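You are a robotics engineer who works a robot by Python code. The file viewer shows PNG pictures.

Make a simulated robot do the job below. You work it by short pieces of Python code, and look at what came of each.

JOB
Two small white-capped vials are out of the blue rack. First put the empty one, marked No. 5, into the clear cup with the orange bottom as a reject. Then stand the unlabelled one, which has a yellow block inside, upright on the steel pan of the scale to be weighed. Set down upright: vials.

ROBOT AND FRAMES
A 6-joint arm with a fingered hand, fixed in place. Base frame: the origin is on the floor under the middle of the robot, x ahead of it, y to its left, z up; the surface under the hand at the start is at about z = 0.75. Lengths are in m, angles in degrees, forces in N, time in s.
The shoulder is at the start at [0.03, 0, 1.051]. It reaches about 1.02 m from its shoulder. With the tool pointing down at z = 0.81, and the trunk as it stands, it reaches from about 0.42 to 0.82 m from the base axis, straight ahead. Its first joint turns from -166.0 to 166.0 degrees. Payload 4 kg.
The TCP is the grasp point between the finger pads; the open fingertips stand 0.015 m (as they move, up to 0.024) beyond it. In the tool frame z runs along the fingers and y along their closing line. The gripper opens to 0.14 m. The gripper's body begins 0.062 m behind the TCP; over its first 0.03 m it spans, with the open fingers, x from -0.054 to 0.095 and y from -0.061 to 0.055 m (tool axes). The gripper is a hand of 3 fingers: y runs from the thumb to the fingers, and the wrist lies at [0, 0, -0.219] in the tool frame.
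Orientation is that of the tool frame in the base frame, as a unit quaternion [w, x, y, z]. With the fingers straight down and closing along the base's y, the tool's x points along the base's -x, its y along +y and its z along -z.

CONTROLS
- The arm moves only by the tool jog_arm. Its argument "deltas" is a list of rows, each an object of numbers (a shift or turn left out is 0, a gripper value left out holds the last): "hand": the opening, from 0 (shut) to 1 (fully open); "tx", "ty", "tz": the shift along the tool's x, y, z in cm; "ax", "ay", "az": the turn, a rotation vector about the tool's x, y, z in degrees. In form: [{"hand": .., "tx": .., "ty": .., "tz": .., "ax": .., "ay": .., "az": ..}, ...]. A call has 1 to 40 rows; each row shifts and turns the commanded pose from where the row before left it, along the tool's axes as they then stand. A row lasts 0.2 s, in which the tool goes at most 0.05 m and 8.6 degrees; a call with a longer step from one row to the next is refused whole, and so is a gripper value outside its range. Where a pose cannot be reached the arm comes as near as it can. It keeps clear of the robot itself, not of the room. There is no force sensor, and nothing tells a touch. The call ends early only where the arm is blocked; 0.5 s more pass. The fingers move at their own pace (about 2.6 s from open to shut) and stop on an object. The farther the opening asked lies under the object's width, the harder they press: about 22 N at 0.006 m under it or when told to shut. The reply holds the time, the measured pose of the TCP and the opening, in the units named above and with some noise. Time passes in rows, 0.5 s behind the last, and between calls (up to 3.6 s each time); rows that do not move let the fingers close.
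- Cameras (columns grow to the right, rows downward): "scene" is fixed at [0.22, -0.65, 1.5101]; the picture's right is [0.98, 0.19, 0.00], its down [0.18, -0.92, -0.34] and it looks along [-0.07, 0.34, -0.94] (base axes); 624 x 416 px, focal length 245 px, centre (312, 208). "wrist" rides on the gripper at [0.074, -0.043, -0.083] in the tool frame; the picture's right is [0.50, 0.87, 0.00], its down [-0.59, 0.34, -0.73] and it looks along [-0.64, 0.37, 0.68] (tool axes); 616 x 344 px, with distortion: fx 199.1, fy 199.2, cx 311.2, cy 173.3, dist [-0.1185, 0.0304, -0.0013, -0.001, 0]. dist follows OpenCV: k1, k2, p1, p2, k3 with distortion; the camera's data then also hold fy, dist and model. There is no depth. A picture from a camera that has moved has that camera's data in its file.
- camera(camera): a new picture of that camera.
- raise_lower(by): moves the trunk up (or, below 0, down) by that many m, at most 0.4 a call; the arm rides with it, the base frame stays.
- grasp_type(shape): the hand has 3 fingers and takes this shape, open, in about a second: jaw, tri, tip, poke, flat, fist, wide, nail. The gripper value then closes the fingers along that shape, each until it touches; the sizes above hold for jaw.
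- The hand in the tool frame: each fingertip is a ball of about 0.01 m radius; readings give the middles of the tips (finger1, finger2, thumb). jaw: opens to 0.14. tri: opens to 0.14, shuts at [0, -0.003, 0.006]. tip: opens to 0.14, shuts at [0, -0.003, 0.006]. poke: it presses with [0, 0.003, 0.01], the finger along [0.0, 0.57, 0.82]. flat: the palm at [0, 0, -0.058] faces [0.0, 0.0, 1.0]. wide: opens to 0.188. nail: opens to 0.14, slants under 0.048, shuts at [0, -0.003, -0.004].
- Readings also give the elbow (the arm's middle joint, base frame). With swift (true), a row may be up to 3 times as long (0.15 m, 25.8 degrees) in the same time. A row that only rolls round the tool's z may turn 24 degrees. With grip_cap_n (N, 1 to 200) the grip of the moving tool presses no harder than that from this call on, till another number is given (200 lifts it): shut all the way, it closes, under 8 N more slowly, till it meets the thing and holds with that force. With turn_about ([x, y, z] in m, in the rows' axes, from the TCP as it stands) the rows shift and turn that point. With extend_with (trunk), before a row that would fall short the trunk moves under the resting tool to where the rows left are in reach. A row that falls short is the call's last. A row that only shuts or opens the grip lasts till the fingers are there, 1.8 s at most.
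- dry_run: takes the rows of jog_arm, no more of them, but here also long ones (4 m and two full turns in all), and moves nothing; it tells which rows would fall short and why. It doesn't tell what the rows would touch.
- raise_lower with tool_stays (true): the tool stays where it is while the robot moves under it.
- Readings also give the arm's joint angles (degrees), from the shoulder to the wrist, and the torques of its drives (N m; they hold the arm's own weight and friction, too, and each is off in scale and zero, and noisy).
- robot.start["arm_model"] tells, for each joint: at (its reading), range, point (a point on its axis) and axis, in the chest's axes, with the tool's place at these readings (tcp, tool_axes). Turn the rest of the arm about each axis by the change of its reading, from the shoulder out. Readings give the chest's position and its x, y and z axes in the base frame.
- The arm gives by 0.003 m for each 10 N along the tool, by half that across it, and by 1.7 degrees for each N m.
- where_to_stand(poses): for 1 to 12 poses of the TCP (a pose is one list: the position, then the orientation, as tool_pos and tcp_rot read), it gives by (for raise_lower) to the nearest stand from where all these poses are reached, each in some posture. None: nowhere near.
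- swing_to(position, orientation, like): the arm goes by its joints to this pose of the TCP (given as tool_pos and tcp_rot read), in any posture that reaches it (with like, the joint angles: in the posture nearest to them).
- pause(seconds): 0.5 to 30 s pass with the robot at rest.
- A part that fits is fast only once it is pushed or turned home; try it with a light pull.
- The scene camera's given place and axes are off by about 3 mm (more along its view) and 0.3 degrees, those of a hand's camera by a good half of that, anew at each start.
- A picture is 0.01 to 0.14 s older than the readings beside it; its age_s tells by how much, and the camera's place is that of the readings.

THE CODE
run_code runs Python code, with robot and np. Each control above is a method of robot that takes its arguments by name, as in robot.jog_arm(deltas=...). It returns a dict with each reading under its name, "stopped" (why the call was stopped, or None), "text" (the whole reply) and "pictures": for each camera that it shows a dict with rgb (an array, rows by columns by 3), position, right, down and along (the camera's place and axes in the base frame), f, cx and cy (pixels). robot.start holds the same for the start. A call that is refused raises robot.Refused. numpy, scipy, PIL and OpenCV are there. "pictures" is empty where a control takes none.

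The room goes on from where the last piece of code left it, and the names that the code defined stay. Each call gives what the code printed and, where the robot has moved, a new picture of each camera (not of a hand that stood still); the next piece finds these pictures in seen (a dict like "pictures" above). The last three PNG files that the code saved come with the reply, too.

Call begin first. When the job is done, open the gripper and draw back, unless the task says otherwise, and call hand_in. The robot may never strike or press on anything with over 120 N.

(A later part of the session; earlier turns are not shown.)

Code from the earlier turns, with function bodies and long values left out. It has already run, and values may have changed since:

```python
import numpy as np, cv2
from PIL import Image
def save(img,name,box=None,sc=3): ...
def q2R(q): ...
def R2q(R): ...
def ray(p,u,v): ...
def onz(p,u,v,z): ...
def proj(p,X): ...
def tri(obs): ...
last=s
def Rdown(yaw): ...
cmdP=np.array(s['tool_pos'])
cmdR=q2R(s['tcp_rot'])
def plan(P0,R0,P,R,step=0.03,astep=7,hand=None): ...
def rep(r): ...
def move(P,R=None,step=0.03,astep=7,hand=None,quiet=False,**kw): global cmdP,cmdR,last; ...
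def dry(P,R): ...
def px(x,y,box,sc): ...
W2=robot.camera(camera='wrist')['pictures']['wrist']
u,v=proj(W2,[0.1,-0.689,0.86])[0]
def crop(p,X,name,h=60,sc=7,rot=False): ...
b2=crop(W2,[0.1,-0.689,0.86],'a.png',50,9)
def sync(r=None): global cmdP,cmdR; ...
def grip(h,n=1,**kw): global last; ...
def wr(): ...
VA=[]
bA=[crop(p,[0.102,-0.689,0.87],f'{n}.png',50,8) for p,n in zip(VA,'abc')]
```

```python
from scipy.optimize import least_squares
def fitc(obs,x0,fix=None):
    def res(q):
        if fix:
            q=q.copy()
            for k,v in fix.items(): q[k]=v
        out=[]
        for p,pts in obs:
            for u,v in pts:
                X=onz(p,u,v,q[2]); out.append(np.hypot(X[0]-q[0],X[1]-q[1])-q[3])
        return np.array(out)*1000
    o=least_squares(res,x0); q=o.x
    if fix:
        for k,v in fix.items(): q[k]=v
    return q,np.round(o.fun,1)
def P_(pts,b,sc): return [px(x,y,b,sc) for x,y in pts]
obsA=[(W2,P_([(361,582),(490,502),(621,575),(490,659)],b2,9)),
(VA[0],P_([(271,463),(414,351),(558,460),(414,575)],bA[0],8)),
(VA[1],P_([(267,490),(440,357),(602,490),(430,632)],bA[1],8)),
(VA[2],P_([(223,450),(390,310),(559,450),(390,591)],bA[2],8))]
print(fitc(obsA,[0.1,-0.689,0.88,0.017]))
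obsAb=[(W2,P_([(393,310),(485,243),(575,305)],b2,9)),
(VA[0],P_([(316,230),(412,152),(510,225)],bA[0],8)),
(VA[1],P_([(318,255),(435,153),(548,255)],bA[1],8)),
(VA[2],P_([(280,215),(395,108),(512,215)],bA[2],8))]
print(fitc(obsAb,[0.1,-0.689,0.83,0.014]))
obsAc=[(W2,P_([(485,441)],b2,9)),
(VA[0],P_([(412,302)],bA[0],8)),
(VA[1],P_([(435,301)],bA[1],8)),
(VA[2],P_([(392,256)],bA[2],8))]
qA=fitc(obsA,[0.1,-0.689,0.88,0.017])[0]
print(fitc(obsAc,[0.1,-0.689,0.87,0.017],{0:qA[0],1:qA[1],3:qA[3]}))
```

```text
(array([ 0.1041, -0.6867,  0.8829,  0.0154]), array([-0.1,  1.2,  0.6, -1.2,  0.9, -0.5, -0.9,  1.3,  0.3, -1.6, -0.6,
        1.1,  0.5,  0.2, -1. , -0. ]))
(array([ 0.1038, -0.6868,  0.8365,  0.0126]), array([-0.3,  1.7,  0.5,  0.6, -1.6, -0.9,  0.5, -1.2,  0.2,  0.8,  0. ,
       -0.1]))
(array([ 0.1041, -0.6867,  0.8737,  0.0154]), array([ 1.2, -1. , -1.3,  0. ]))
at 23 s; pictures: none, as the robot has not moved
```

```python
move([0.102,-0.66,0.95],Rdown(-180),quiet=True)
grip(1.0)
dry([0.06,-0.45,0.89],Rdown(-180))
move([0.06,-0.47,0.93],Rdown(-180),quiet=True)
VO=[]
for P,yaw in [([0.06,-0.45,0.88],-180),([0.06,-0.45,0.88],-120),([0.06,-0.45,0.88],-40)]:
    move(P,Rdown(yaw)); robot.pause(seconds=0.5); p=wr(); VO.append(p)
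bO=[crop(p,[0.06,-0.448,0.775],f'{n}.png',80,6) for p,n in zip(VO,'abc')]
```

```text
t 25.6 pos [0.1052, -0.6602, 0.9481] z [-0.002 -0.004 -1.   ] yaw -180.0 w 0.1399 stopped None
  j [83.5, 45.0, 0.0, 114.6, -0.2, 89.7, 6.5] tq [0.58, -24.89, -0.73, -11.53, -0.06, 0.04, 0.02]
  tips [[0.0698, 0.0391, 0.0054], [-0.07, 0.0396, 0.0051], [-0.0006, -0.0802, 0.0056]]
every row is in reach
fingertips at the last pose, as now bent (base frame): [[0.132, -0.488, 0.883], [-0.008, -0.488, 0.884], [0.062, -0.368, 0.883]]
t 28.2 pos [0.061, -0.4477, 0.8763] z [-0.002 -0.008 -1.   ] yaw -180.0 w 0.1394 stopped None
  j [85.9, 26.4, 0.0, 146.8, -0.2, 89.5, 4.1] tq [0.59, -15.41, -0.78, -7.96, 0.01, 0.12, 0.04]
  tips [[0.0698, 0.0391, 0.0054], [-0.0703, 0.0402, 0.0062], [0.0001, -0.0796, 0.0046]]
t 30.9 pos [0.0615, -0.4479, 0.8783] z [-0.004 -0.005 -1.   ] yaw -120.0 w 0.1394 stopped None
  j [85.8, 26.1, 0.0, 146.2, -0.2, 89.7, -55.8] tq [0.18, -16.15, -0.75, -7.57, -0.17, 0.0, 0.06]
  tips [[0.0698, 0.0391, 0.0054], [-0.0703, 0.0402, 0.0062], [0.0001, -0.0796, 0.0046]]
t 34.3 pos [0.0618, -0.448, 0.8782] z [-0.001 -0.002 -1.   ] yaw -40.0 w 0.1394 stopped None
  j [85.8, 26.2, 0.0, 146.1, 0.0, 89.9, -135.9] tq [0.4, -15.16, -0.74, -8.01, -0.07, -0.08, 0.04]
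  tips [[0.0698, 0.0391, 0.0054], [-0.0703, 0.0402, 0.0062], [0.0001, -0.0796, 0.0046]]
a.png box (230, 14, 390, 174) sc 6
b.png box (227, 9, 387, 169) sc 6
c.png box (230, 6, 390, 166) sc 6
at 35 s; pictures: scene, wrist, a.png, b.png, c.png
```

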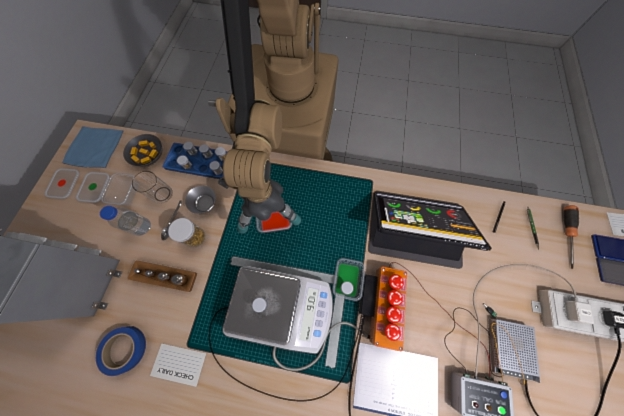

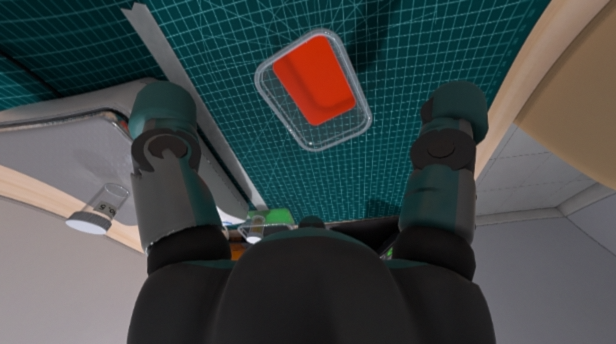

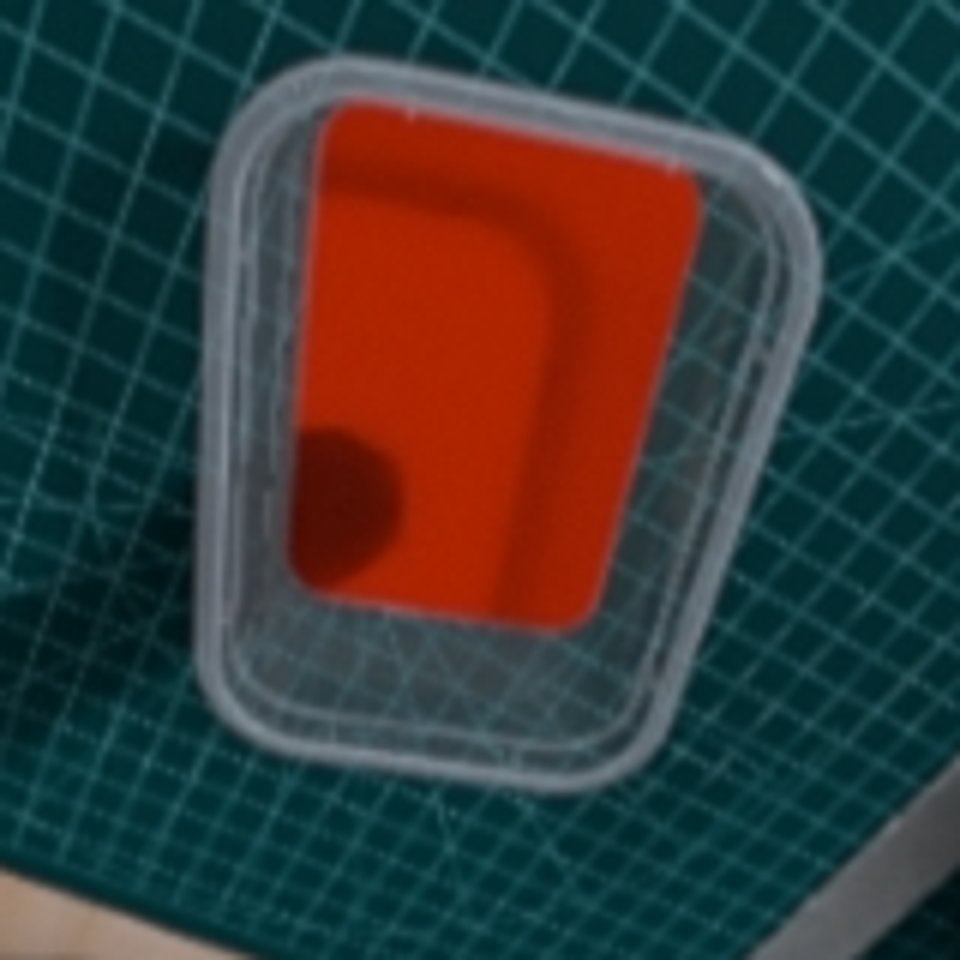

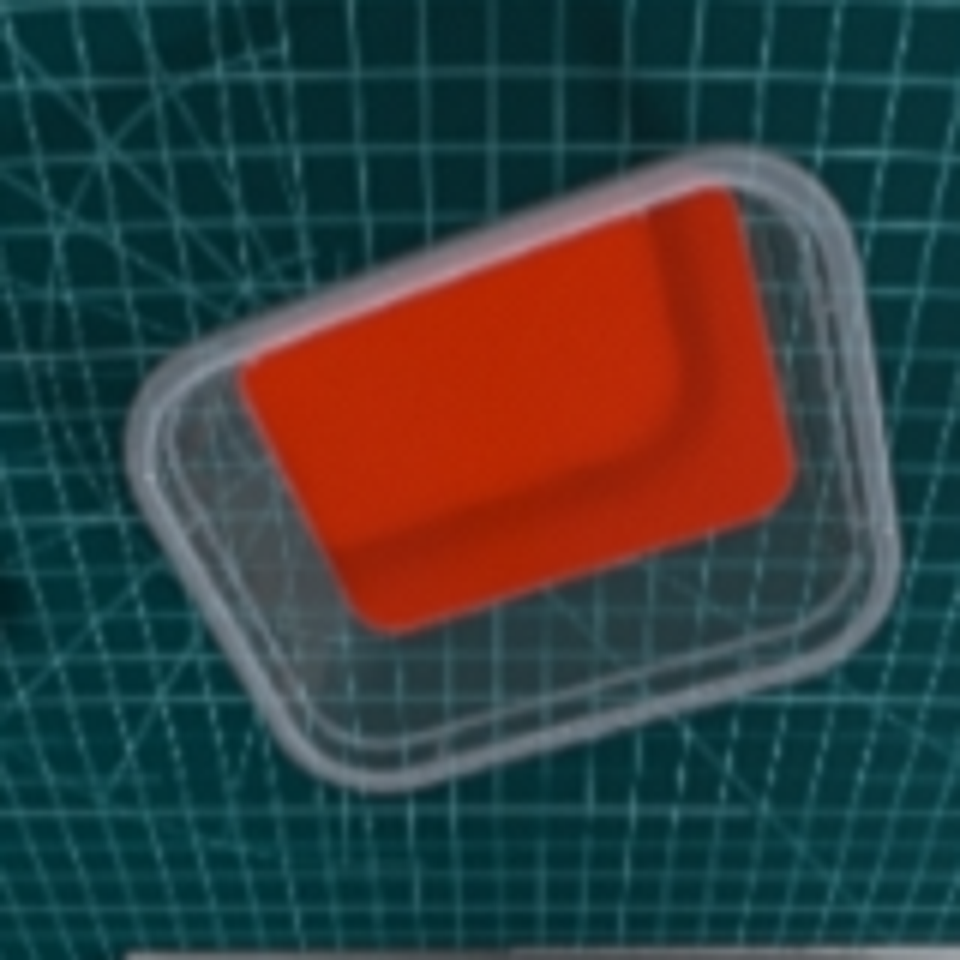

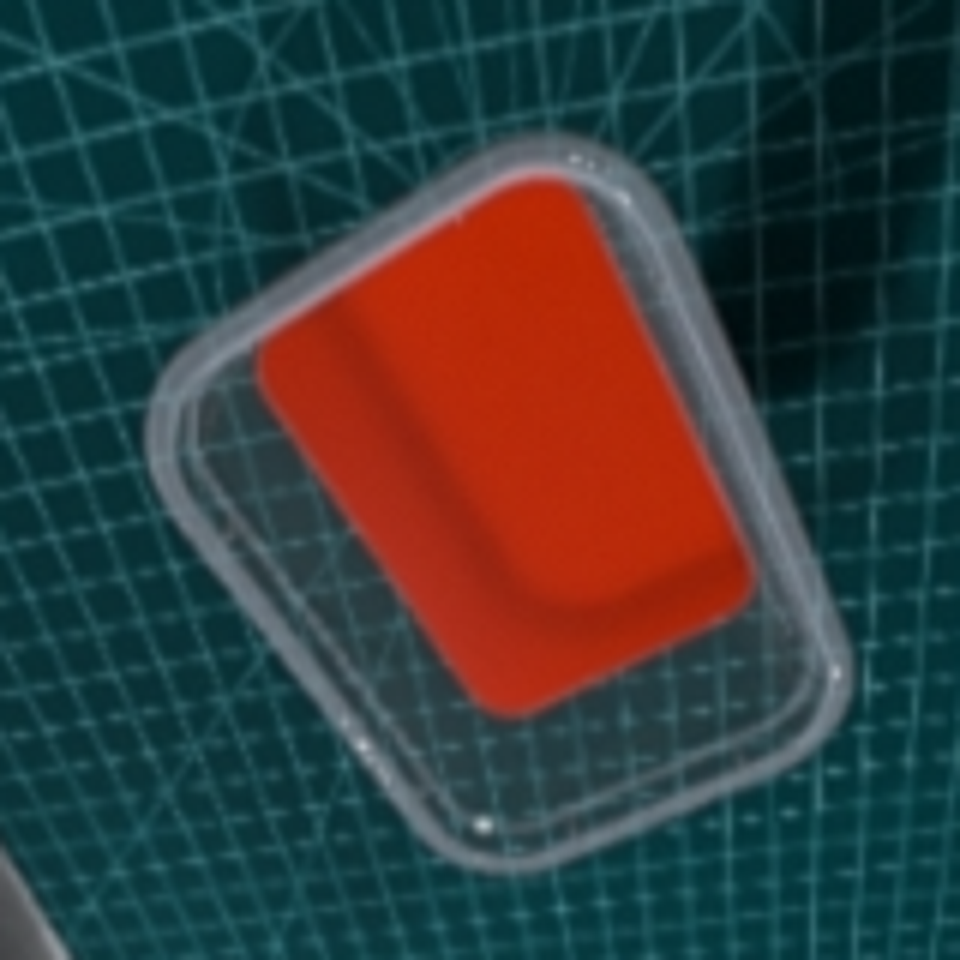

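```python
def sdrr(X,q):
    c,s_=np.cos(q[3]),np.sin(q[3]);d=X[:2]-q[:2];l=np.abs([c*d[0]+s_*d[1],-s_*d[0]+c*d[1]])-(q[4:6]-q[6])
    return np.linalg.norm(np.maximum(l,0))+min(max(l),0)-q[6]
def fitr(obs,x0):
    def res(q): return np.array([sdrr(onz(p,u,v,q[2]),q) for p,pts in obs for u,v in pts])*1000
    o=least_squares(res,x0); return o.x,np.degrees(o.x[3]),np.round(o.fun,1)
fl=[(VO[0],P_([(313,200),(294,480),(400,611),(520,629),(620,520),(690,260),(297,585),(592,624)],bO[0],6)),
(VO[1],P_([(270,445),(340,585),(480,607),(720,529),(785,410),(750,245),(378,632),(794,490)],bO[1],6)),
(VO[2],P_([(300,445),(450,665),(580,690),(700,628),(720,478),(620,255),(500,717),(755,592)],bO[2],6))]
print(fitr(fl,[0.06,-0.445,0.757,0.4,0.04,0.028,0.006]))
rim=[(VO[0],P_([(203,300),(196,600),(340,768),(520,790),(710,600),(800,370),(650,108),(450,68),(260,90),(800,185),(225,730),(640,773)],bO[0],6)),
(VO[1],P_([(300,295),(600,177),(866,300),(893,490),(760,692),(520,762),(240,680),(165,555),(130,420),(810,165),(895,620),(335,785)],bO[1],6)),
(VO[2],P_([(280,278),(440,175),(720,300),(810,540),(740,792),(610,848),(370,778),(240,600),(148,420),(590,140),(850,705),(480,870)],bO[2],6))]
print(fitr(rim,[0.06,-0.445,0.79,0.4,0.05,0.035,0.012]))
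move([0.10,-0.48,0.95],Rdown(-60),quiet=True)
VB=[]
for P,yaw in [([0.27,-0.58,0.95],-60)]:
    move(P,Rdown(yaw)); robot.pause(seconds=0.5); p=wr(); VB.append(p)
bB=[crop(p,[0.315,-0.59,0.79],f'{n}.png',70,7) for p,n in zip(VB,'abc')]
```

```text
(array([ 0.0659, -0.4432,  0.7597,  0.3485,  0.0422,  0.0296,  0.007 ]), np.float64(19.965575638918217), array([-0.1, -0.3,  0.2,  0.2, -0.6, -0.6, -0.2,  0.4, -0.5, -0.2,  0.7,
        0.5,  0.2,  0.4,  0.4,  0.5, -0.6, -0.2,  0.3, -0.6,  0.2,  0.8,
       -0.3, -0.6]))
(array([ 0.0661, -0.4431,  0.7966,  0.3351,  0.0523,  0.0396,  0.0188]), np.float64(19.199022236534258), array([ 0.2, -0. ,  0.3, -0.5, -1.2, -0.1,  1. ,  0.6, -0.1,  0.1,  1. ,
        0.6, -0.2,  0.1, -0.4, -0.4,  0.6,  1.3, -0. ,  0.1, -1. ,  0. ,
        1.8,  0.6,  0.1,  0. ,  0.7, -0.2, -0.7, -0.3,  0. , -1.1, -0.8,
       -0.1, -0.6, -1.5]))
t 37.6 pos [0.272, -0.5784, 0.9477] z [ 0.002 -0.001 -1.   ] yaw -60.0 w 0.1394 stopped None
  j [67.3, 39.7, 0.0, 119.0, 0.1, 89.9, -97.2] tq [0.68, -23.19, -0.76, -11.03, -0.04, -0.04, -0.01]
  tips [[0.0698, 0.0391, 0.0054], [-0.0703, 0.0402, 0.0062], [0.0001, -0.0796, 0.0046]]
a.png box (250, 32, 390, 172) sc 7
at 38 s; pictures: scene, wrist, a.png
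```

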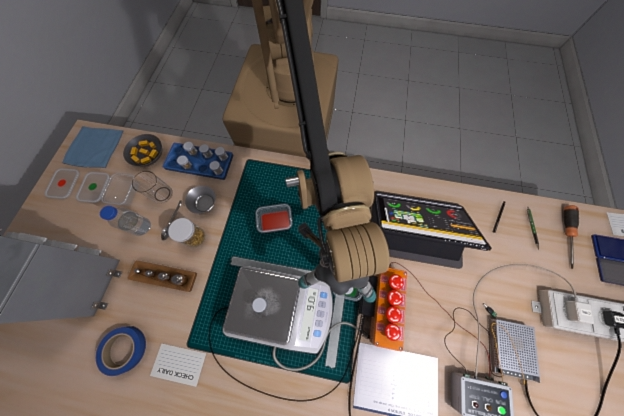

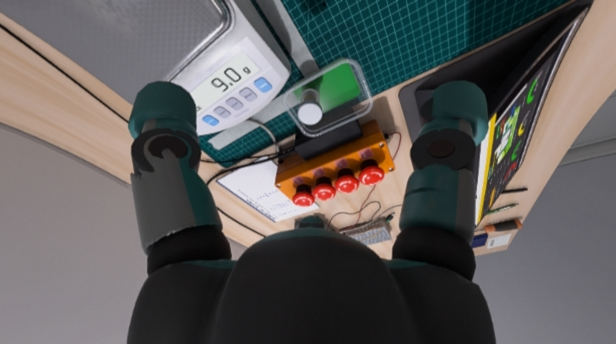

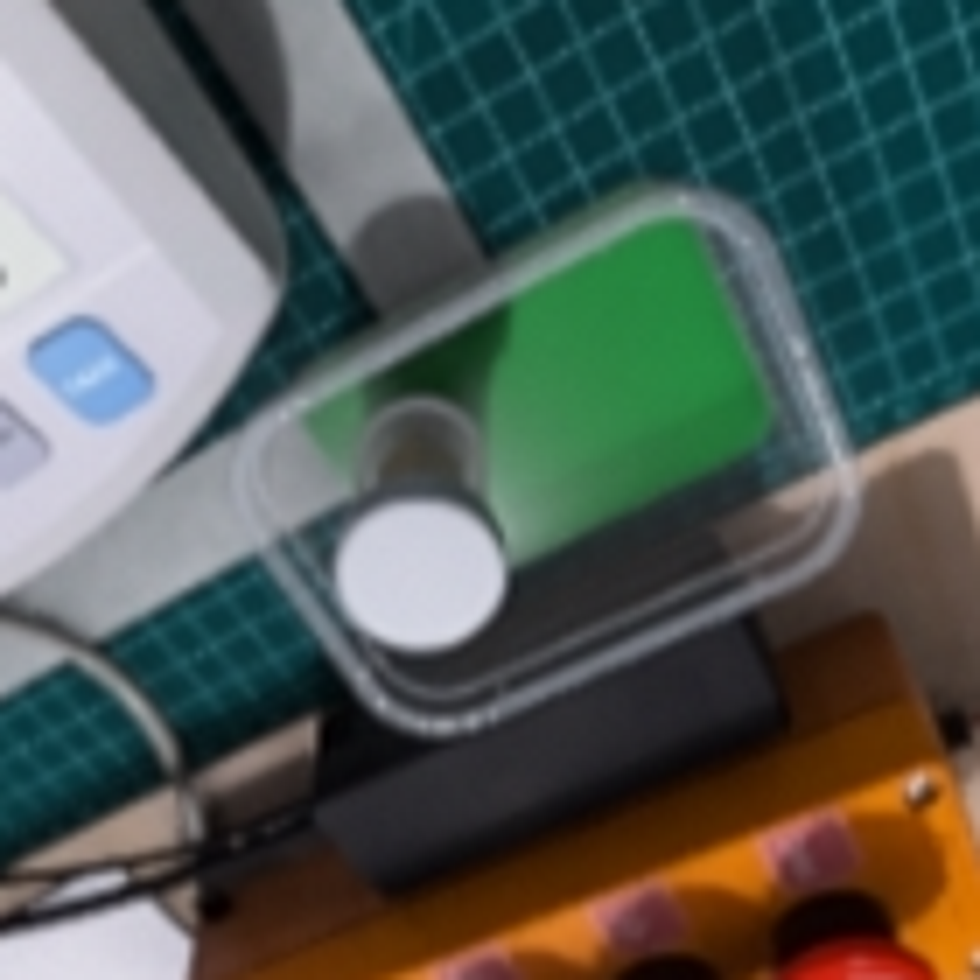

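```python
grip(0.5,2)
for P,yaw in [([0.312,-0.60,0.885],-60),([0.312,-0.59,0.885],-120),([0.312,-0.60,0.895],-180)]:
    move(P,Rdown(yaw)); robot.pause(seconds=0.5); p=wr(); VB.append(p)
bB=bB[:1]+[crop(p,[0.315,-0.585,0.79],f'{n}.png',80,6) for p,n in zip(VB[1:],'abc')]
```

```text
t 40.2 pos [0.2717, -0.5782, 0.9475] z [ 0.003 -0.002 -1.   ] yaw -60.0 w 0.0694 stopped None
  j [67.4, 39.6, 0.0, 119.1, 0.2, 89.8, -97.3] tq [0.53, -23.22, -0.77, -11.22, -0.11, -0.01, 0.01]
  tips [[0.0392, 0.0215, 0.0055], [-0.0387, 0.0219, 0.0055], [0.0005, -0.0453, 0.0056]]
t 41.3 pos [0.3147, -0.6002, 0.8852] z [ 0.002 -0.001 -1.   ] yaw -60.0 w 0.0697 stopped None
  j [64.7, 50.1, 0.0, 122.3, 0.1, 89.9, -94.6] tq [0.25, -25.79, -0.8, -10.76, -0.05, -0.05, 0.06]
  tips [[0.0393, 0.0235, 0.0069], [-0.039, 0.0227, 0.0047], [0.0005, -0.0453, 0.0056]]
t 44.1 pos [0.3153, -0.5885, 0.8837] z [-0.002 -0.004 -1.   ] yaw -120.0 w 0.0697 stopped None
  j [64.1, 48.7, 0.0, 123.8, -0.3, 89.8, -34.0] tq [0.37, -24.8, -0.74, -10.56, -0.11, 0.06, -0.01]
  tips [[0.0393, 0.0235, 0.0069], [-0.039, 0.0227, 0.0047], [0.0005, -0.0453, 0.0056]]
t 46.9 pos [0.3133, -0.5978, 0.8943] z [-0.004  0.002 -1.   ] yaw 179.8 w 0.0697 stopped None
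  j [64.6, 49.1, 0.0, 121.4, -0.2, 90.0, 25.7] tq [0.53, -24.49, -0.78, -10.59, 0.0, -0.02, -0.01]
  tips [[0.0393, 0.0235, 0.0069], [-0.039, 0.0227, 0.0047], [0.0005, -0.0453, 0.0056]]
a.png box (245, 6, 405, 166) sc 6
b.png box (230, 11, 390, 171) sc 6
c.png box (218, 5, 378, 165) sc 6
at 47 s; pictures: scene, wrist, a.png, b.png, c.png
```

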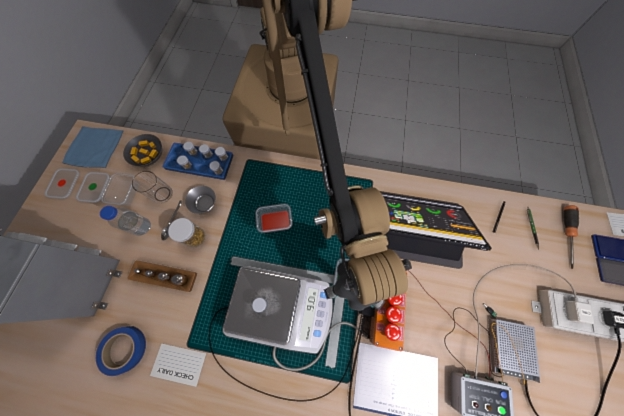

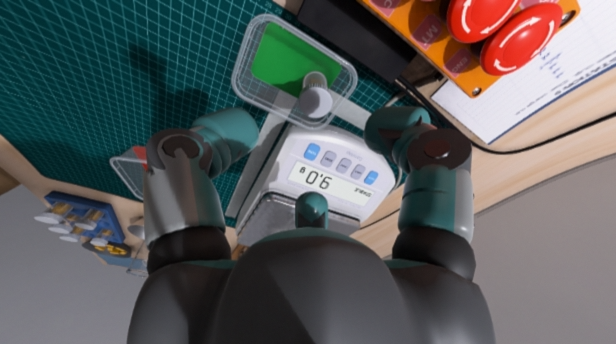

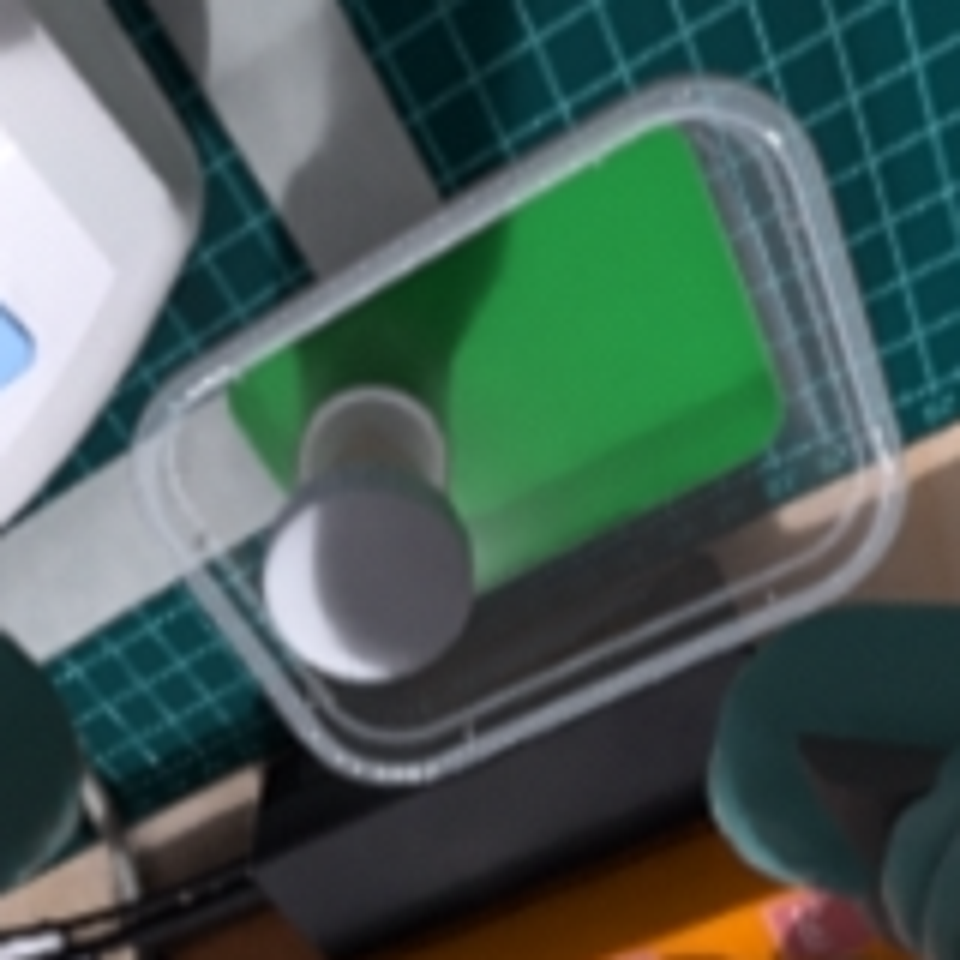

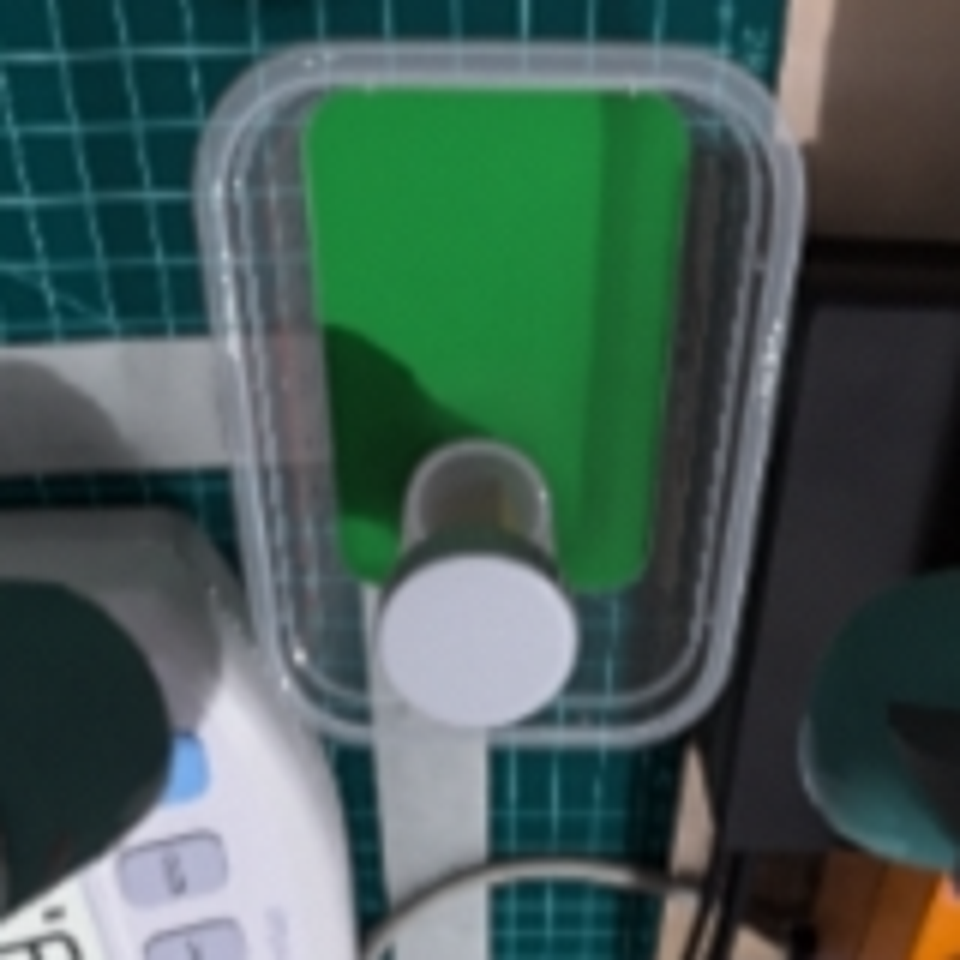

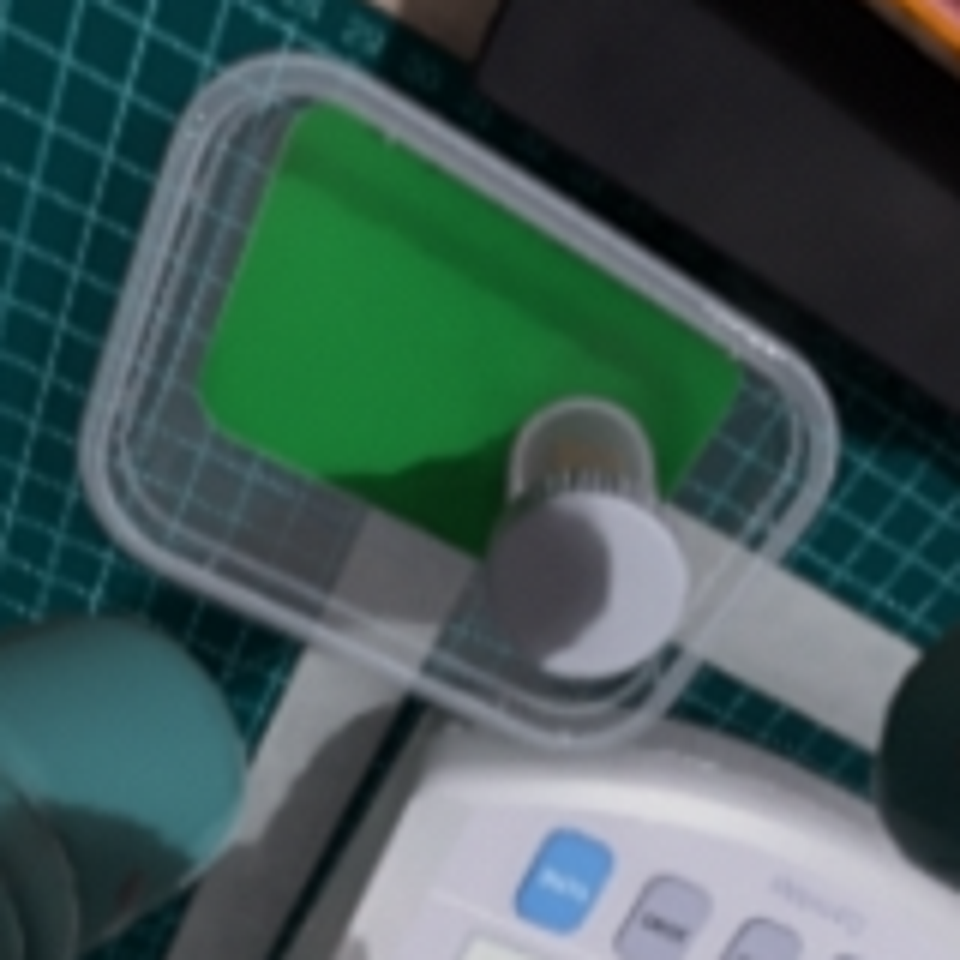

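```python
obsB=[(VB[0],P_([(336,573),(420,497),(506,573),(420,651)],bB[0],7)),
(VB[1],P_([(264,588),(368,489),(474,588),(368,685)],bB[1],6)),
(VB[2],P_([(379,638),(478,553),(578,638),(478,727)],bB[2],6)),
(VB[3],P_([(489,580),(590,491),(688,582),(590,679)],bB[3],6))]
qB,e=fitc(obsB,[0.31,-0.6,0.81,0.015]);print(qB,e)
rimg=[(VB[1],P_([(300,285),(560,140),(845,240),(893,420),(760,635),(520,745),(260,690),(170,565),(137,430),(770,90),(890,545),(360,780)],bB[1],6)),
(VB[2],P_([(400,41),(620,44),(803,250),(752,600),(560,746),(360,744),(250,600),(207,300),(225,85),(775,95),(710,718),(290,720)],bB[2],6)),
(VB[3],P_([(450,120),(700,283),(810,530),(700,670),(450,712),(200,603),(100,360),(160,160),(260,55),(830,410),(610,745),(95,520)],bB[3],6))]
qG,a,e=fitr(rimg,[0.315,-0.58,0.79,1.57,0.05,0.038,0.016]);print(qG,a,e)
flg=[(VB[1],P_([(720,225),(765,350),(700,490),(520,578),(255,450),(776,440)],bB[1],6)),
(VB[2],P_([(310,200),(333,480),(680,250),(655,500),(595,594),(355,578),(640,585)],bB[2],6)),
(VB[3],P_([(260,215),(215,345),(300,473),(440,538),(700,450),(203,415)],bB[3],6))]
print(fitr(flg,[0.315,-0.58,0.76,1.57,0.042,0.03,0.007]))
move([0.30,-0.60,0.95],Rdown(-120),quiet=True)
move([0.104,-0.687,0.95],Rdown(-120))
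```

```text
[ 0.3144 -0.6046  0.8058  0.0157] [ 0.4 -0.6 -0.7  1.2  0.1 -0.  -0.3  0.6  0.5  0.9 -0.9 -1.3  0.   0.4
 -0.4  0.1]
[ 0.3171 -0.5792  0.7944  1.5699  0.053   0.0406  0.0199] 89.95056451233887 [ 0.7 -1.  -0.3 -1.  -0.1  0.2  1.3  0.5 -0.1  0.1 -0.2  0.8  0.  -0.2
 -0.9 -0.1 -1.  -1.1 -0.4 -0.7  0.6 -0.5  0.4  0.6  0.7  0.3  0.6 -0.
 -0.1  1.2  0.3  0.5  0.2 -0.7 -1.4  0.7]
(array([ 0.3172, -0.579 ,  0.7604,  1.5749,  0.0417,  0.0288,  0.0075]), np.float64(90.23365722265959), array([-0.2, -0.3,  0.9,  0.4,  0.5, -0.2,  0.4,  1. , -0.4, -0.8, -0.1,
       -0.3,  0.1,  0.3, -0. , -0.2, -1.2, -0.3,  0.3]))
t 51.6 pos [0.1067, -0.6818, 0.9492] z [ 0.  0. -1.] yaw -120.2 w 0.0697 stopped None
  j [83.6, 48.7, 0.0, 111.5, 0.1, 90.0, -53.5] tq [0.48, -26.19, -0.84, -11.48, -0.18, -0.04, 0.06]
  tips [[0.0393, 0.0235, 0.0069], [-0.039, 0.0227, 0.0047], [0.0005, -0.0453, 0.0056]]
at 52 s; pictures: scene, wrist
```

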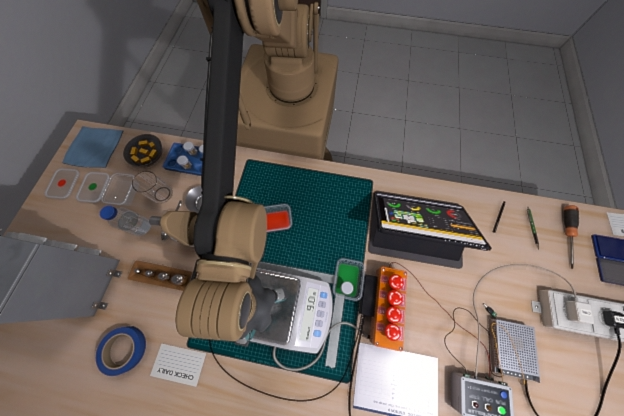

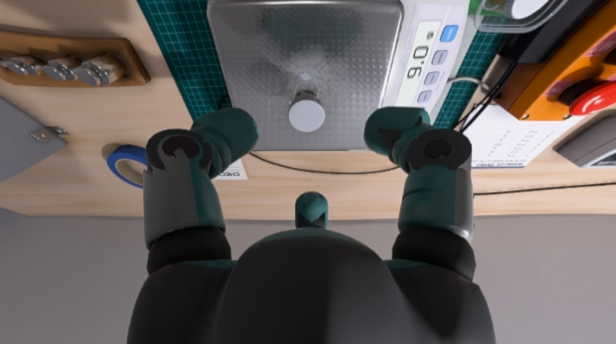

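```python
def goto(P,R=None,tol=0.0008,n=3,step=0.02):
    if R is None: R=cmdR.copy()
    P=np.array(P,float)
    sync(); move(P,R,step=step,quiet=True)
    for i in range(n):
        e=P-np.array(last['tool_pos'])
        if np.linalg.norm(e)<tol: break
        Rm=q2R(last['tcp_rot']); sync()
        move(P,Rm,quiet=True)
    rep(last)
RA=Rdown(-130)
goto([0.104,-0.687,0.91],RA)
grip(0.42,2)
goto([0.104,-0.687,0.895],RA,step=0.008)
p=wr()
def overlay(p,circles,name,h=70,sc=7,center=None):
    c=center if center is not None else circles[0][:3]
    u,v=proj(p,c)[0];b=(int(u-h),int(v-h),int(u+h),int(v+h))
    im=np.array(Image.fromarray(p['rgb']).crop(b).resize((2*h*sc,2*h*sc),Image.BICUBIC))
    t=np.linspace(0,2*np.pi,37)
    for x,y,z,r in circles:
        uv=proj(p,np.stack([x+r*np.cos(t),y+r*np.sin(t),z+0*t],1))
        for a in ((uv-b[:2]+.5)*sc-.5): cv2.circle(im,(int(round(a[0])),int(round(a[1]))),2,(255,0,0),-1)
    Image.fromarray(im).save(name);print(name,b,sc);return b
b=overlay(p,[qA,(qA[0],qA[1],0.8355,0.013)],'a.png')
```

```text
t 53.7 pos [0.1052, -0.6885, 0.9102] z [ 0.  0. -1.] yaw -129.8 w 0.0697 stopped None
  j [83.8, 52.2, 0.0, 115.4, 0.0, 90.0, -44.0] tq [0.74, -26.38, -0.72, -11.65, -0.05, 0.13, -0.02]
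  tips [[0.0393, 0.0235, 0.0069], [-0.039, 0.0227, 0.0047], [0.0005, -0.0453, 0.0056]]
t 55.0 pos [0.1052, -0.6883, 0.9104] z [ 0.  0. -1.] yaw -129.8 w 0.0589 stopped None
  j [83.8, 52.2, 0.0, 115.4, 0.0, 90.0, -44.0] tq [0.69, -26.57, -0.81, -11.51, -0.09, 0.06, 0.04]
  tips [[0.0335, 0.0205, 0.0048], [-0.0341, 0.0207, 0.0049], [0.0008, -0.0382, 0.0055]]
t 57.5 pos [0.1041, -0.6884, 0.8968] z [ 0.  0. -1.] yaw -129.8 w 0.0589 stopped None
  j [83.9, 53.3, 0.0, 116.8, 0.0, 90.0, -44.0] tq [0.84, -26.27, -0.79, -11.47, -0.11, 0.07, 0.0]
  tips [[0.0335, 0.0205, 0.0048], [-0.0352, 0.0201, 0.0054], [0.0008, -0.0382, 0.0055]]
a.png (240, 80, 380, 220) 7
at 58 s; pictures: scene, wrist, a.png
```

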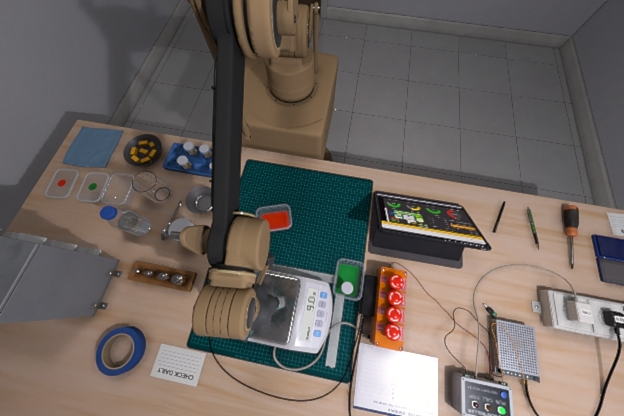

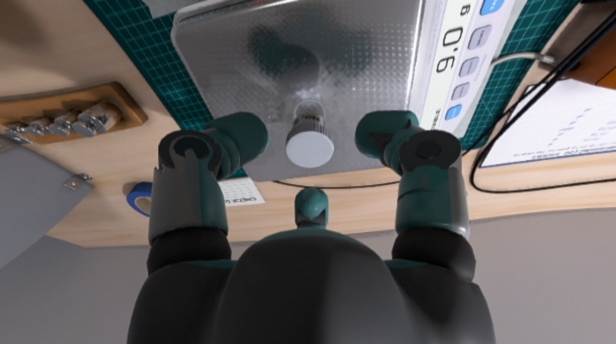

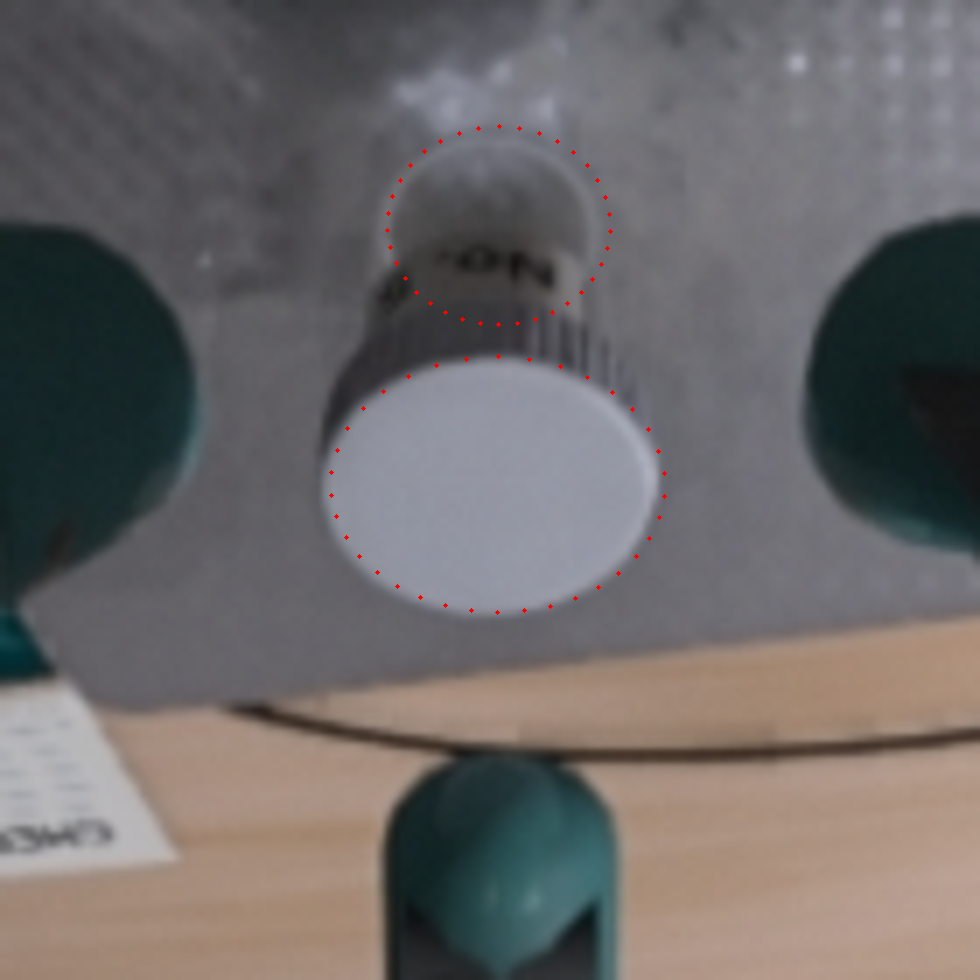

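```python
def settle(t=0.6):
    global last
    last=robot.pause(seconds=t); return last
settle(); rep(last); sync()
move([0.1038,-0.687,0.8825],cmdR,step=0.005); settle(); rep(last)
p=wr()
def tipsW(r): 
    R=q2R(r['tcp_rot']); return np.array(r['tool_pos'])+np.array(r['fingertips'])@R.T
print(tipsW(last))
b=overlay(p,[qA]+[(*t,0.01) for t in tipsW(last)],'a.png',90,5)
```

```text
t 58.1 pos [0.104, -0.6885, 0.8968] z [ 0.  0. -1.] yaw -129.8 w 0.0589 stopped None
  j [83.9, 53.3, 0.0, 116.8, 0.0, 90.0, -44.0] tq [0.51, -26.79, -0.7, -11.27, -0.09, 0.04, 0.03]
  tips [[0.0335, 0.0205, 0.0048], [-0.0352, 0.0201, 0.0054], [0.0008, -0.0382, 0.0055]]
t 59.2 pos [0.1032, -0.6877, 0.8831] z [ 0.  0. -1.] yaw -129.8 w 0.0589 stopped None
  j [84.0, 54.4, 0.0, 118.6, 0.0, 90.0, -44.1] tq [0.87, -26.55, -0.72, -11.5, -0.14, 0.14, -0.01]
  tips [[0.0335, 0.0205, 0.0048], [-0.0352, 0.0201, 0.0054], [0.0008, -0.0382, 0.0055]]
t 59.8 pos [0.103, -0.6878, 0.8832] z [ 0.  0. -1.] yaw -129.8 w 0.0589 stopped None
  j [84.0, 54.4, 0.0, 118.6, 0.0, 90.0, -44.1] tq [0.52, -26.8, -0.81, -11.21, -0.1, 0.04, 0.05]
  tips [[0.0335, 0.0205, 0.0048], [-0.0352, 0.0201, 0.0054], [0.0008, -0.0382, 0.0055]]
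[[ 0.1402 -0.6752  0.8784]
 [ 0.0959 -0.7277  0.8778]
 [ 0.0742 -0.6627  0.8777]]
a.png (223, 76, 403, 256) 5
at 60 s; pictures: scene, wrist, a.png
```

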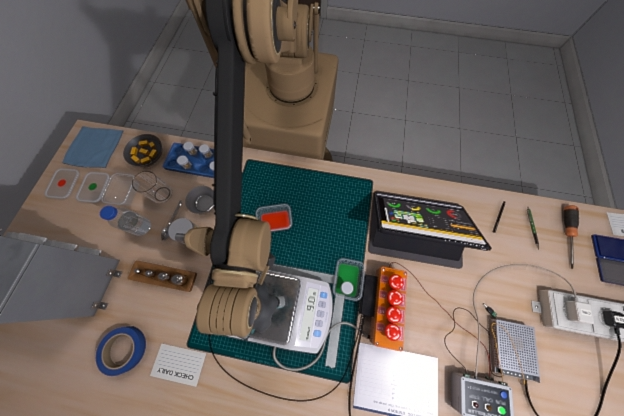

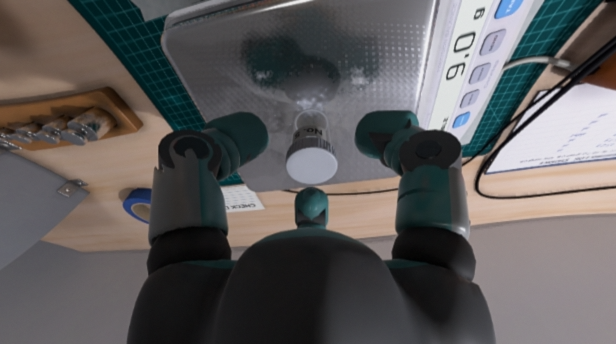

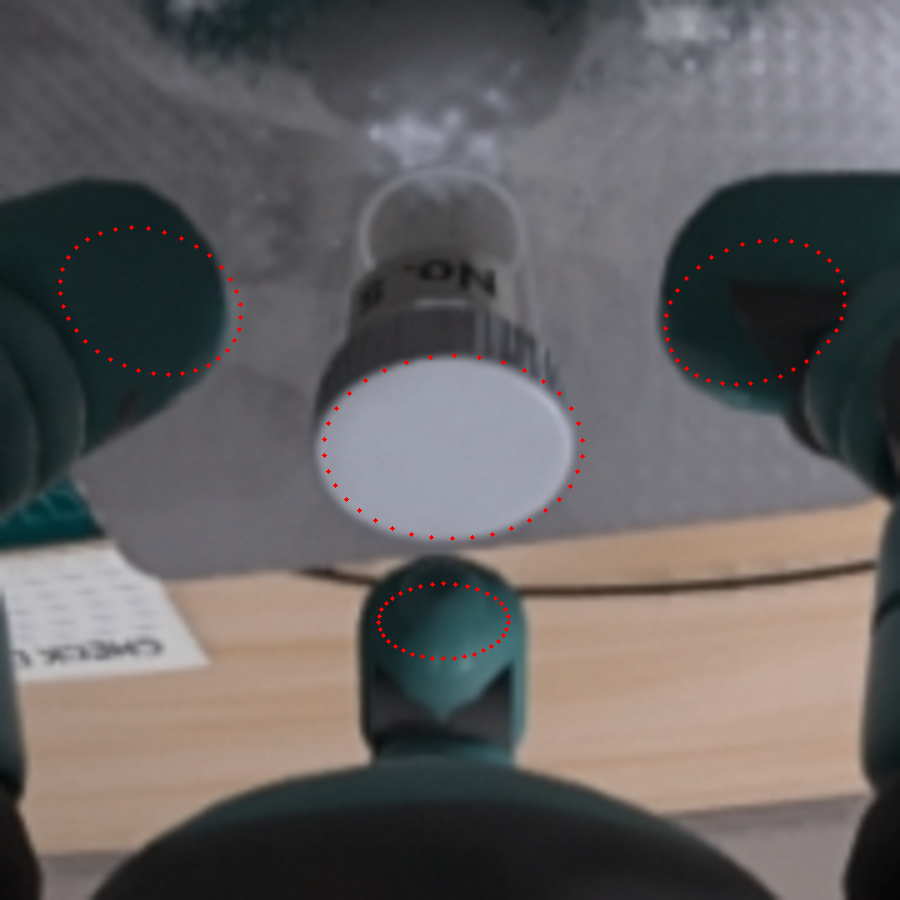

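```python
grip(0.28,1,grip_cap_n=6)
grip(0.0,4,grip_cap_n=6)
settle(1.0); rep(last)
p=wr(); pA_g=p; rA_g=last
print(tipsW(last))
b=overlay(p,[qA]+[(*t,0.01) for t in tipsW(last)],'a.png',90,5)
```

```text
t 61.0 pos [0.103, -0.6878, 0.8832] z [ 0.  0. -1.] yaw -129.8 w 0.0397 stopped None
  j [84.0, 54.4, 0.0, 118.6, 0.0, 90.0, -44.1] tq [0.65, -26.74, -0.74, -11.19, -0.09, 0.07, 0.02]
  tips [[0.0271, 0.0148, 0.0054], [-0.026, 0.0148, 0.0048], [0.0002, -0.0286, 0.006]]
t 62.4 pos [0.103, -0.6878, 0.8831] z [ 0.  0. -1.] yaw -129.8 w 0.0263 stopped None
  j [84.0, 54.4, 0.0, 118.6, 0.0, 90.0, -44.1] tq [0.57, -26.81, -0.77, -11.31, -0.1, 0.05, 0.05]
  tips [[0.0209, 0.0121, 0.0057], [-0.0204, 0.0122, 0.0053], [0.0006, -0.0223, 0.0062]]
t 63.4 pos [0.103, -0.6878, 0.8832] z [ 0.  0. -1.] yaw -129.8 w 0.0262 stopped None
  j [84.0, 54.4, 0.0, 118.6, 0.0, 90.0, -44.1] tq [0.59, -26.85, -0.81, -11.22, -0.09, 0.05, 0.05]
  tips [[0.0217, 0.0129, 0.0055], [-0.0204, 0.0122, 0.0053], [0.0006, -0.0223, 0.0062]]
[[ 0.1268 -0.6794  0.8777]
 [ 0.0993 -0.7113  0.8779]
 [ 0.0863 -0.6731  0.877 ]]
a.png (223, 76, 403, 256) 5
at 63 s; pictures: scene, wrist, a.png
```

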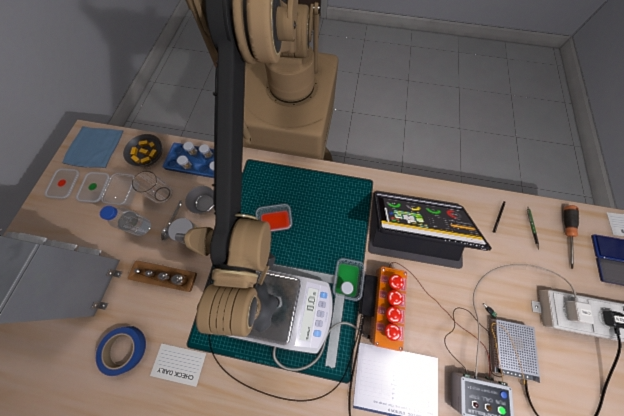

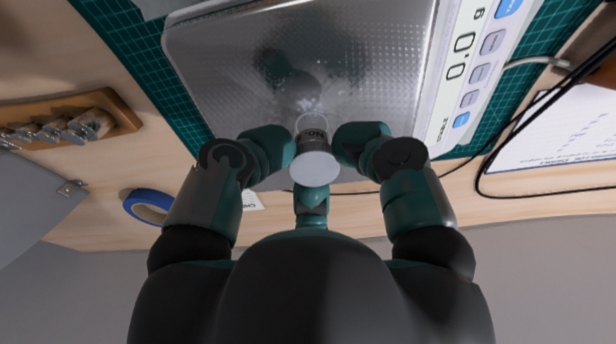

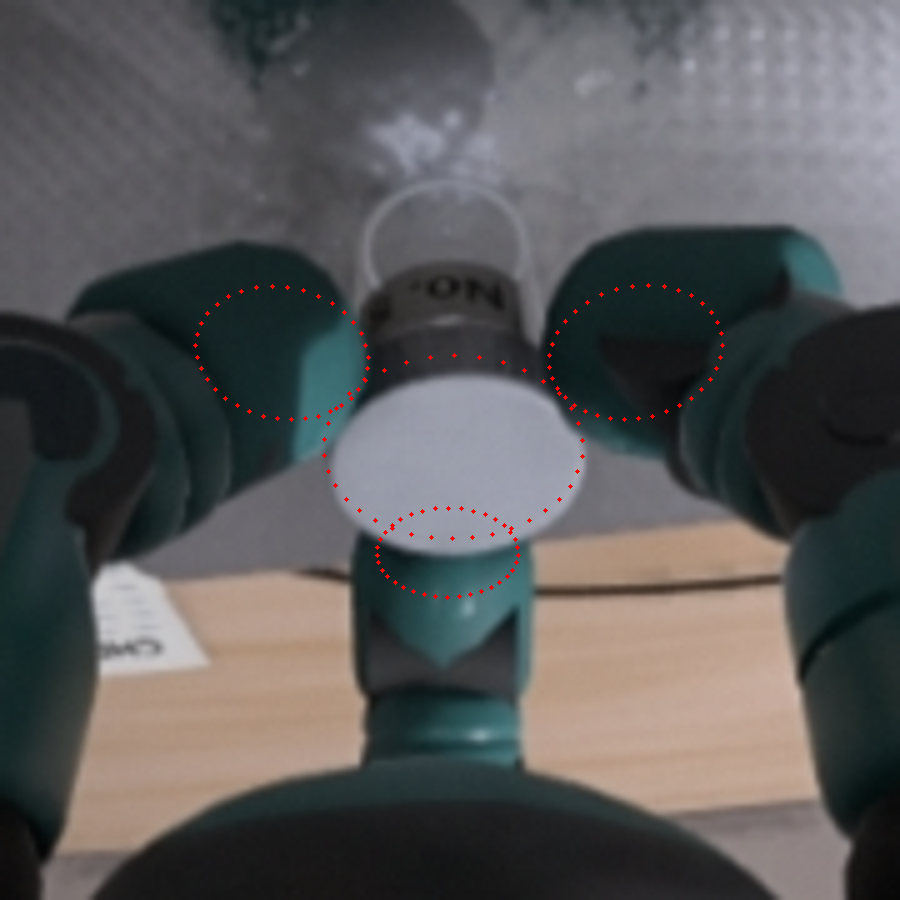

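```python
sync()
move(cmdP+[0,0,0.012],step=0.004,quiet=True)
move(cmdP+[0,0,0.035],step=0.012); settle(); 
p=wr(); pA_h=p; rA_h=last
T=np.array(last['tool_pos'])
b=overlay(p,[(T[0],T[1],T[2],0.0154),(T[0],T[1],T[2]-0.047,0.0126)],'a.png',55,9)
```

```text
t 65.7 pos [0.1023, -0.6869, 0.9295] z [ 0.  0. -1.] yaw -129.8 w 0.0262 stopped None
  j [84.0, 50.7, 0.0, 113.1, 0.0, 90.0, -44.1] tq [0.47, -25.97, -0.82, -11.78, -0.08, 0.01, 0.04]
  tips [[0.0217, 0.0129, 0.0055], [-0.0204, 0.0122, 0.0053], [0.0006, -0.0223, 0.0062]]
a.png (254, 111, 364, 221) 9
at 66 s; pictures: scene, wrist, a.png
```

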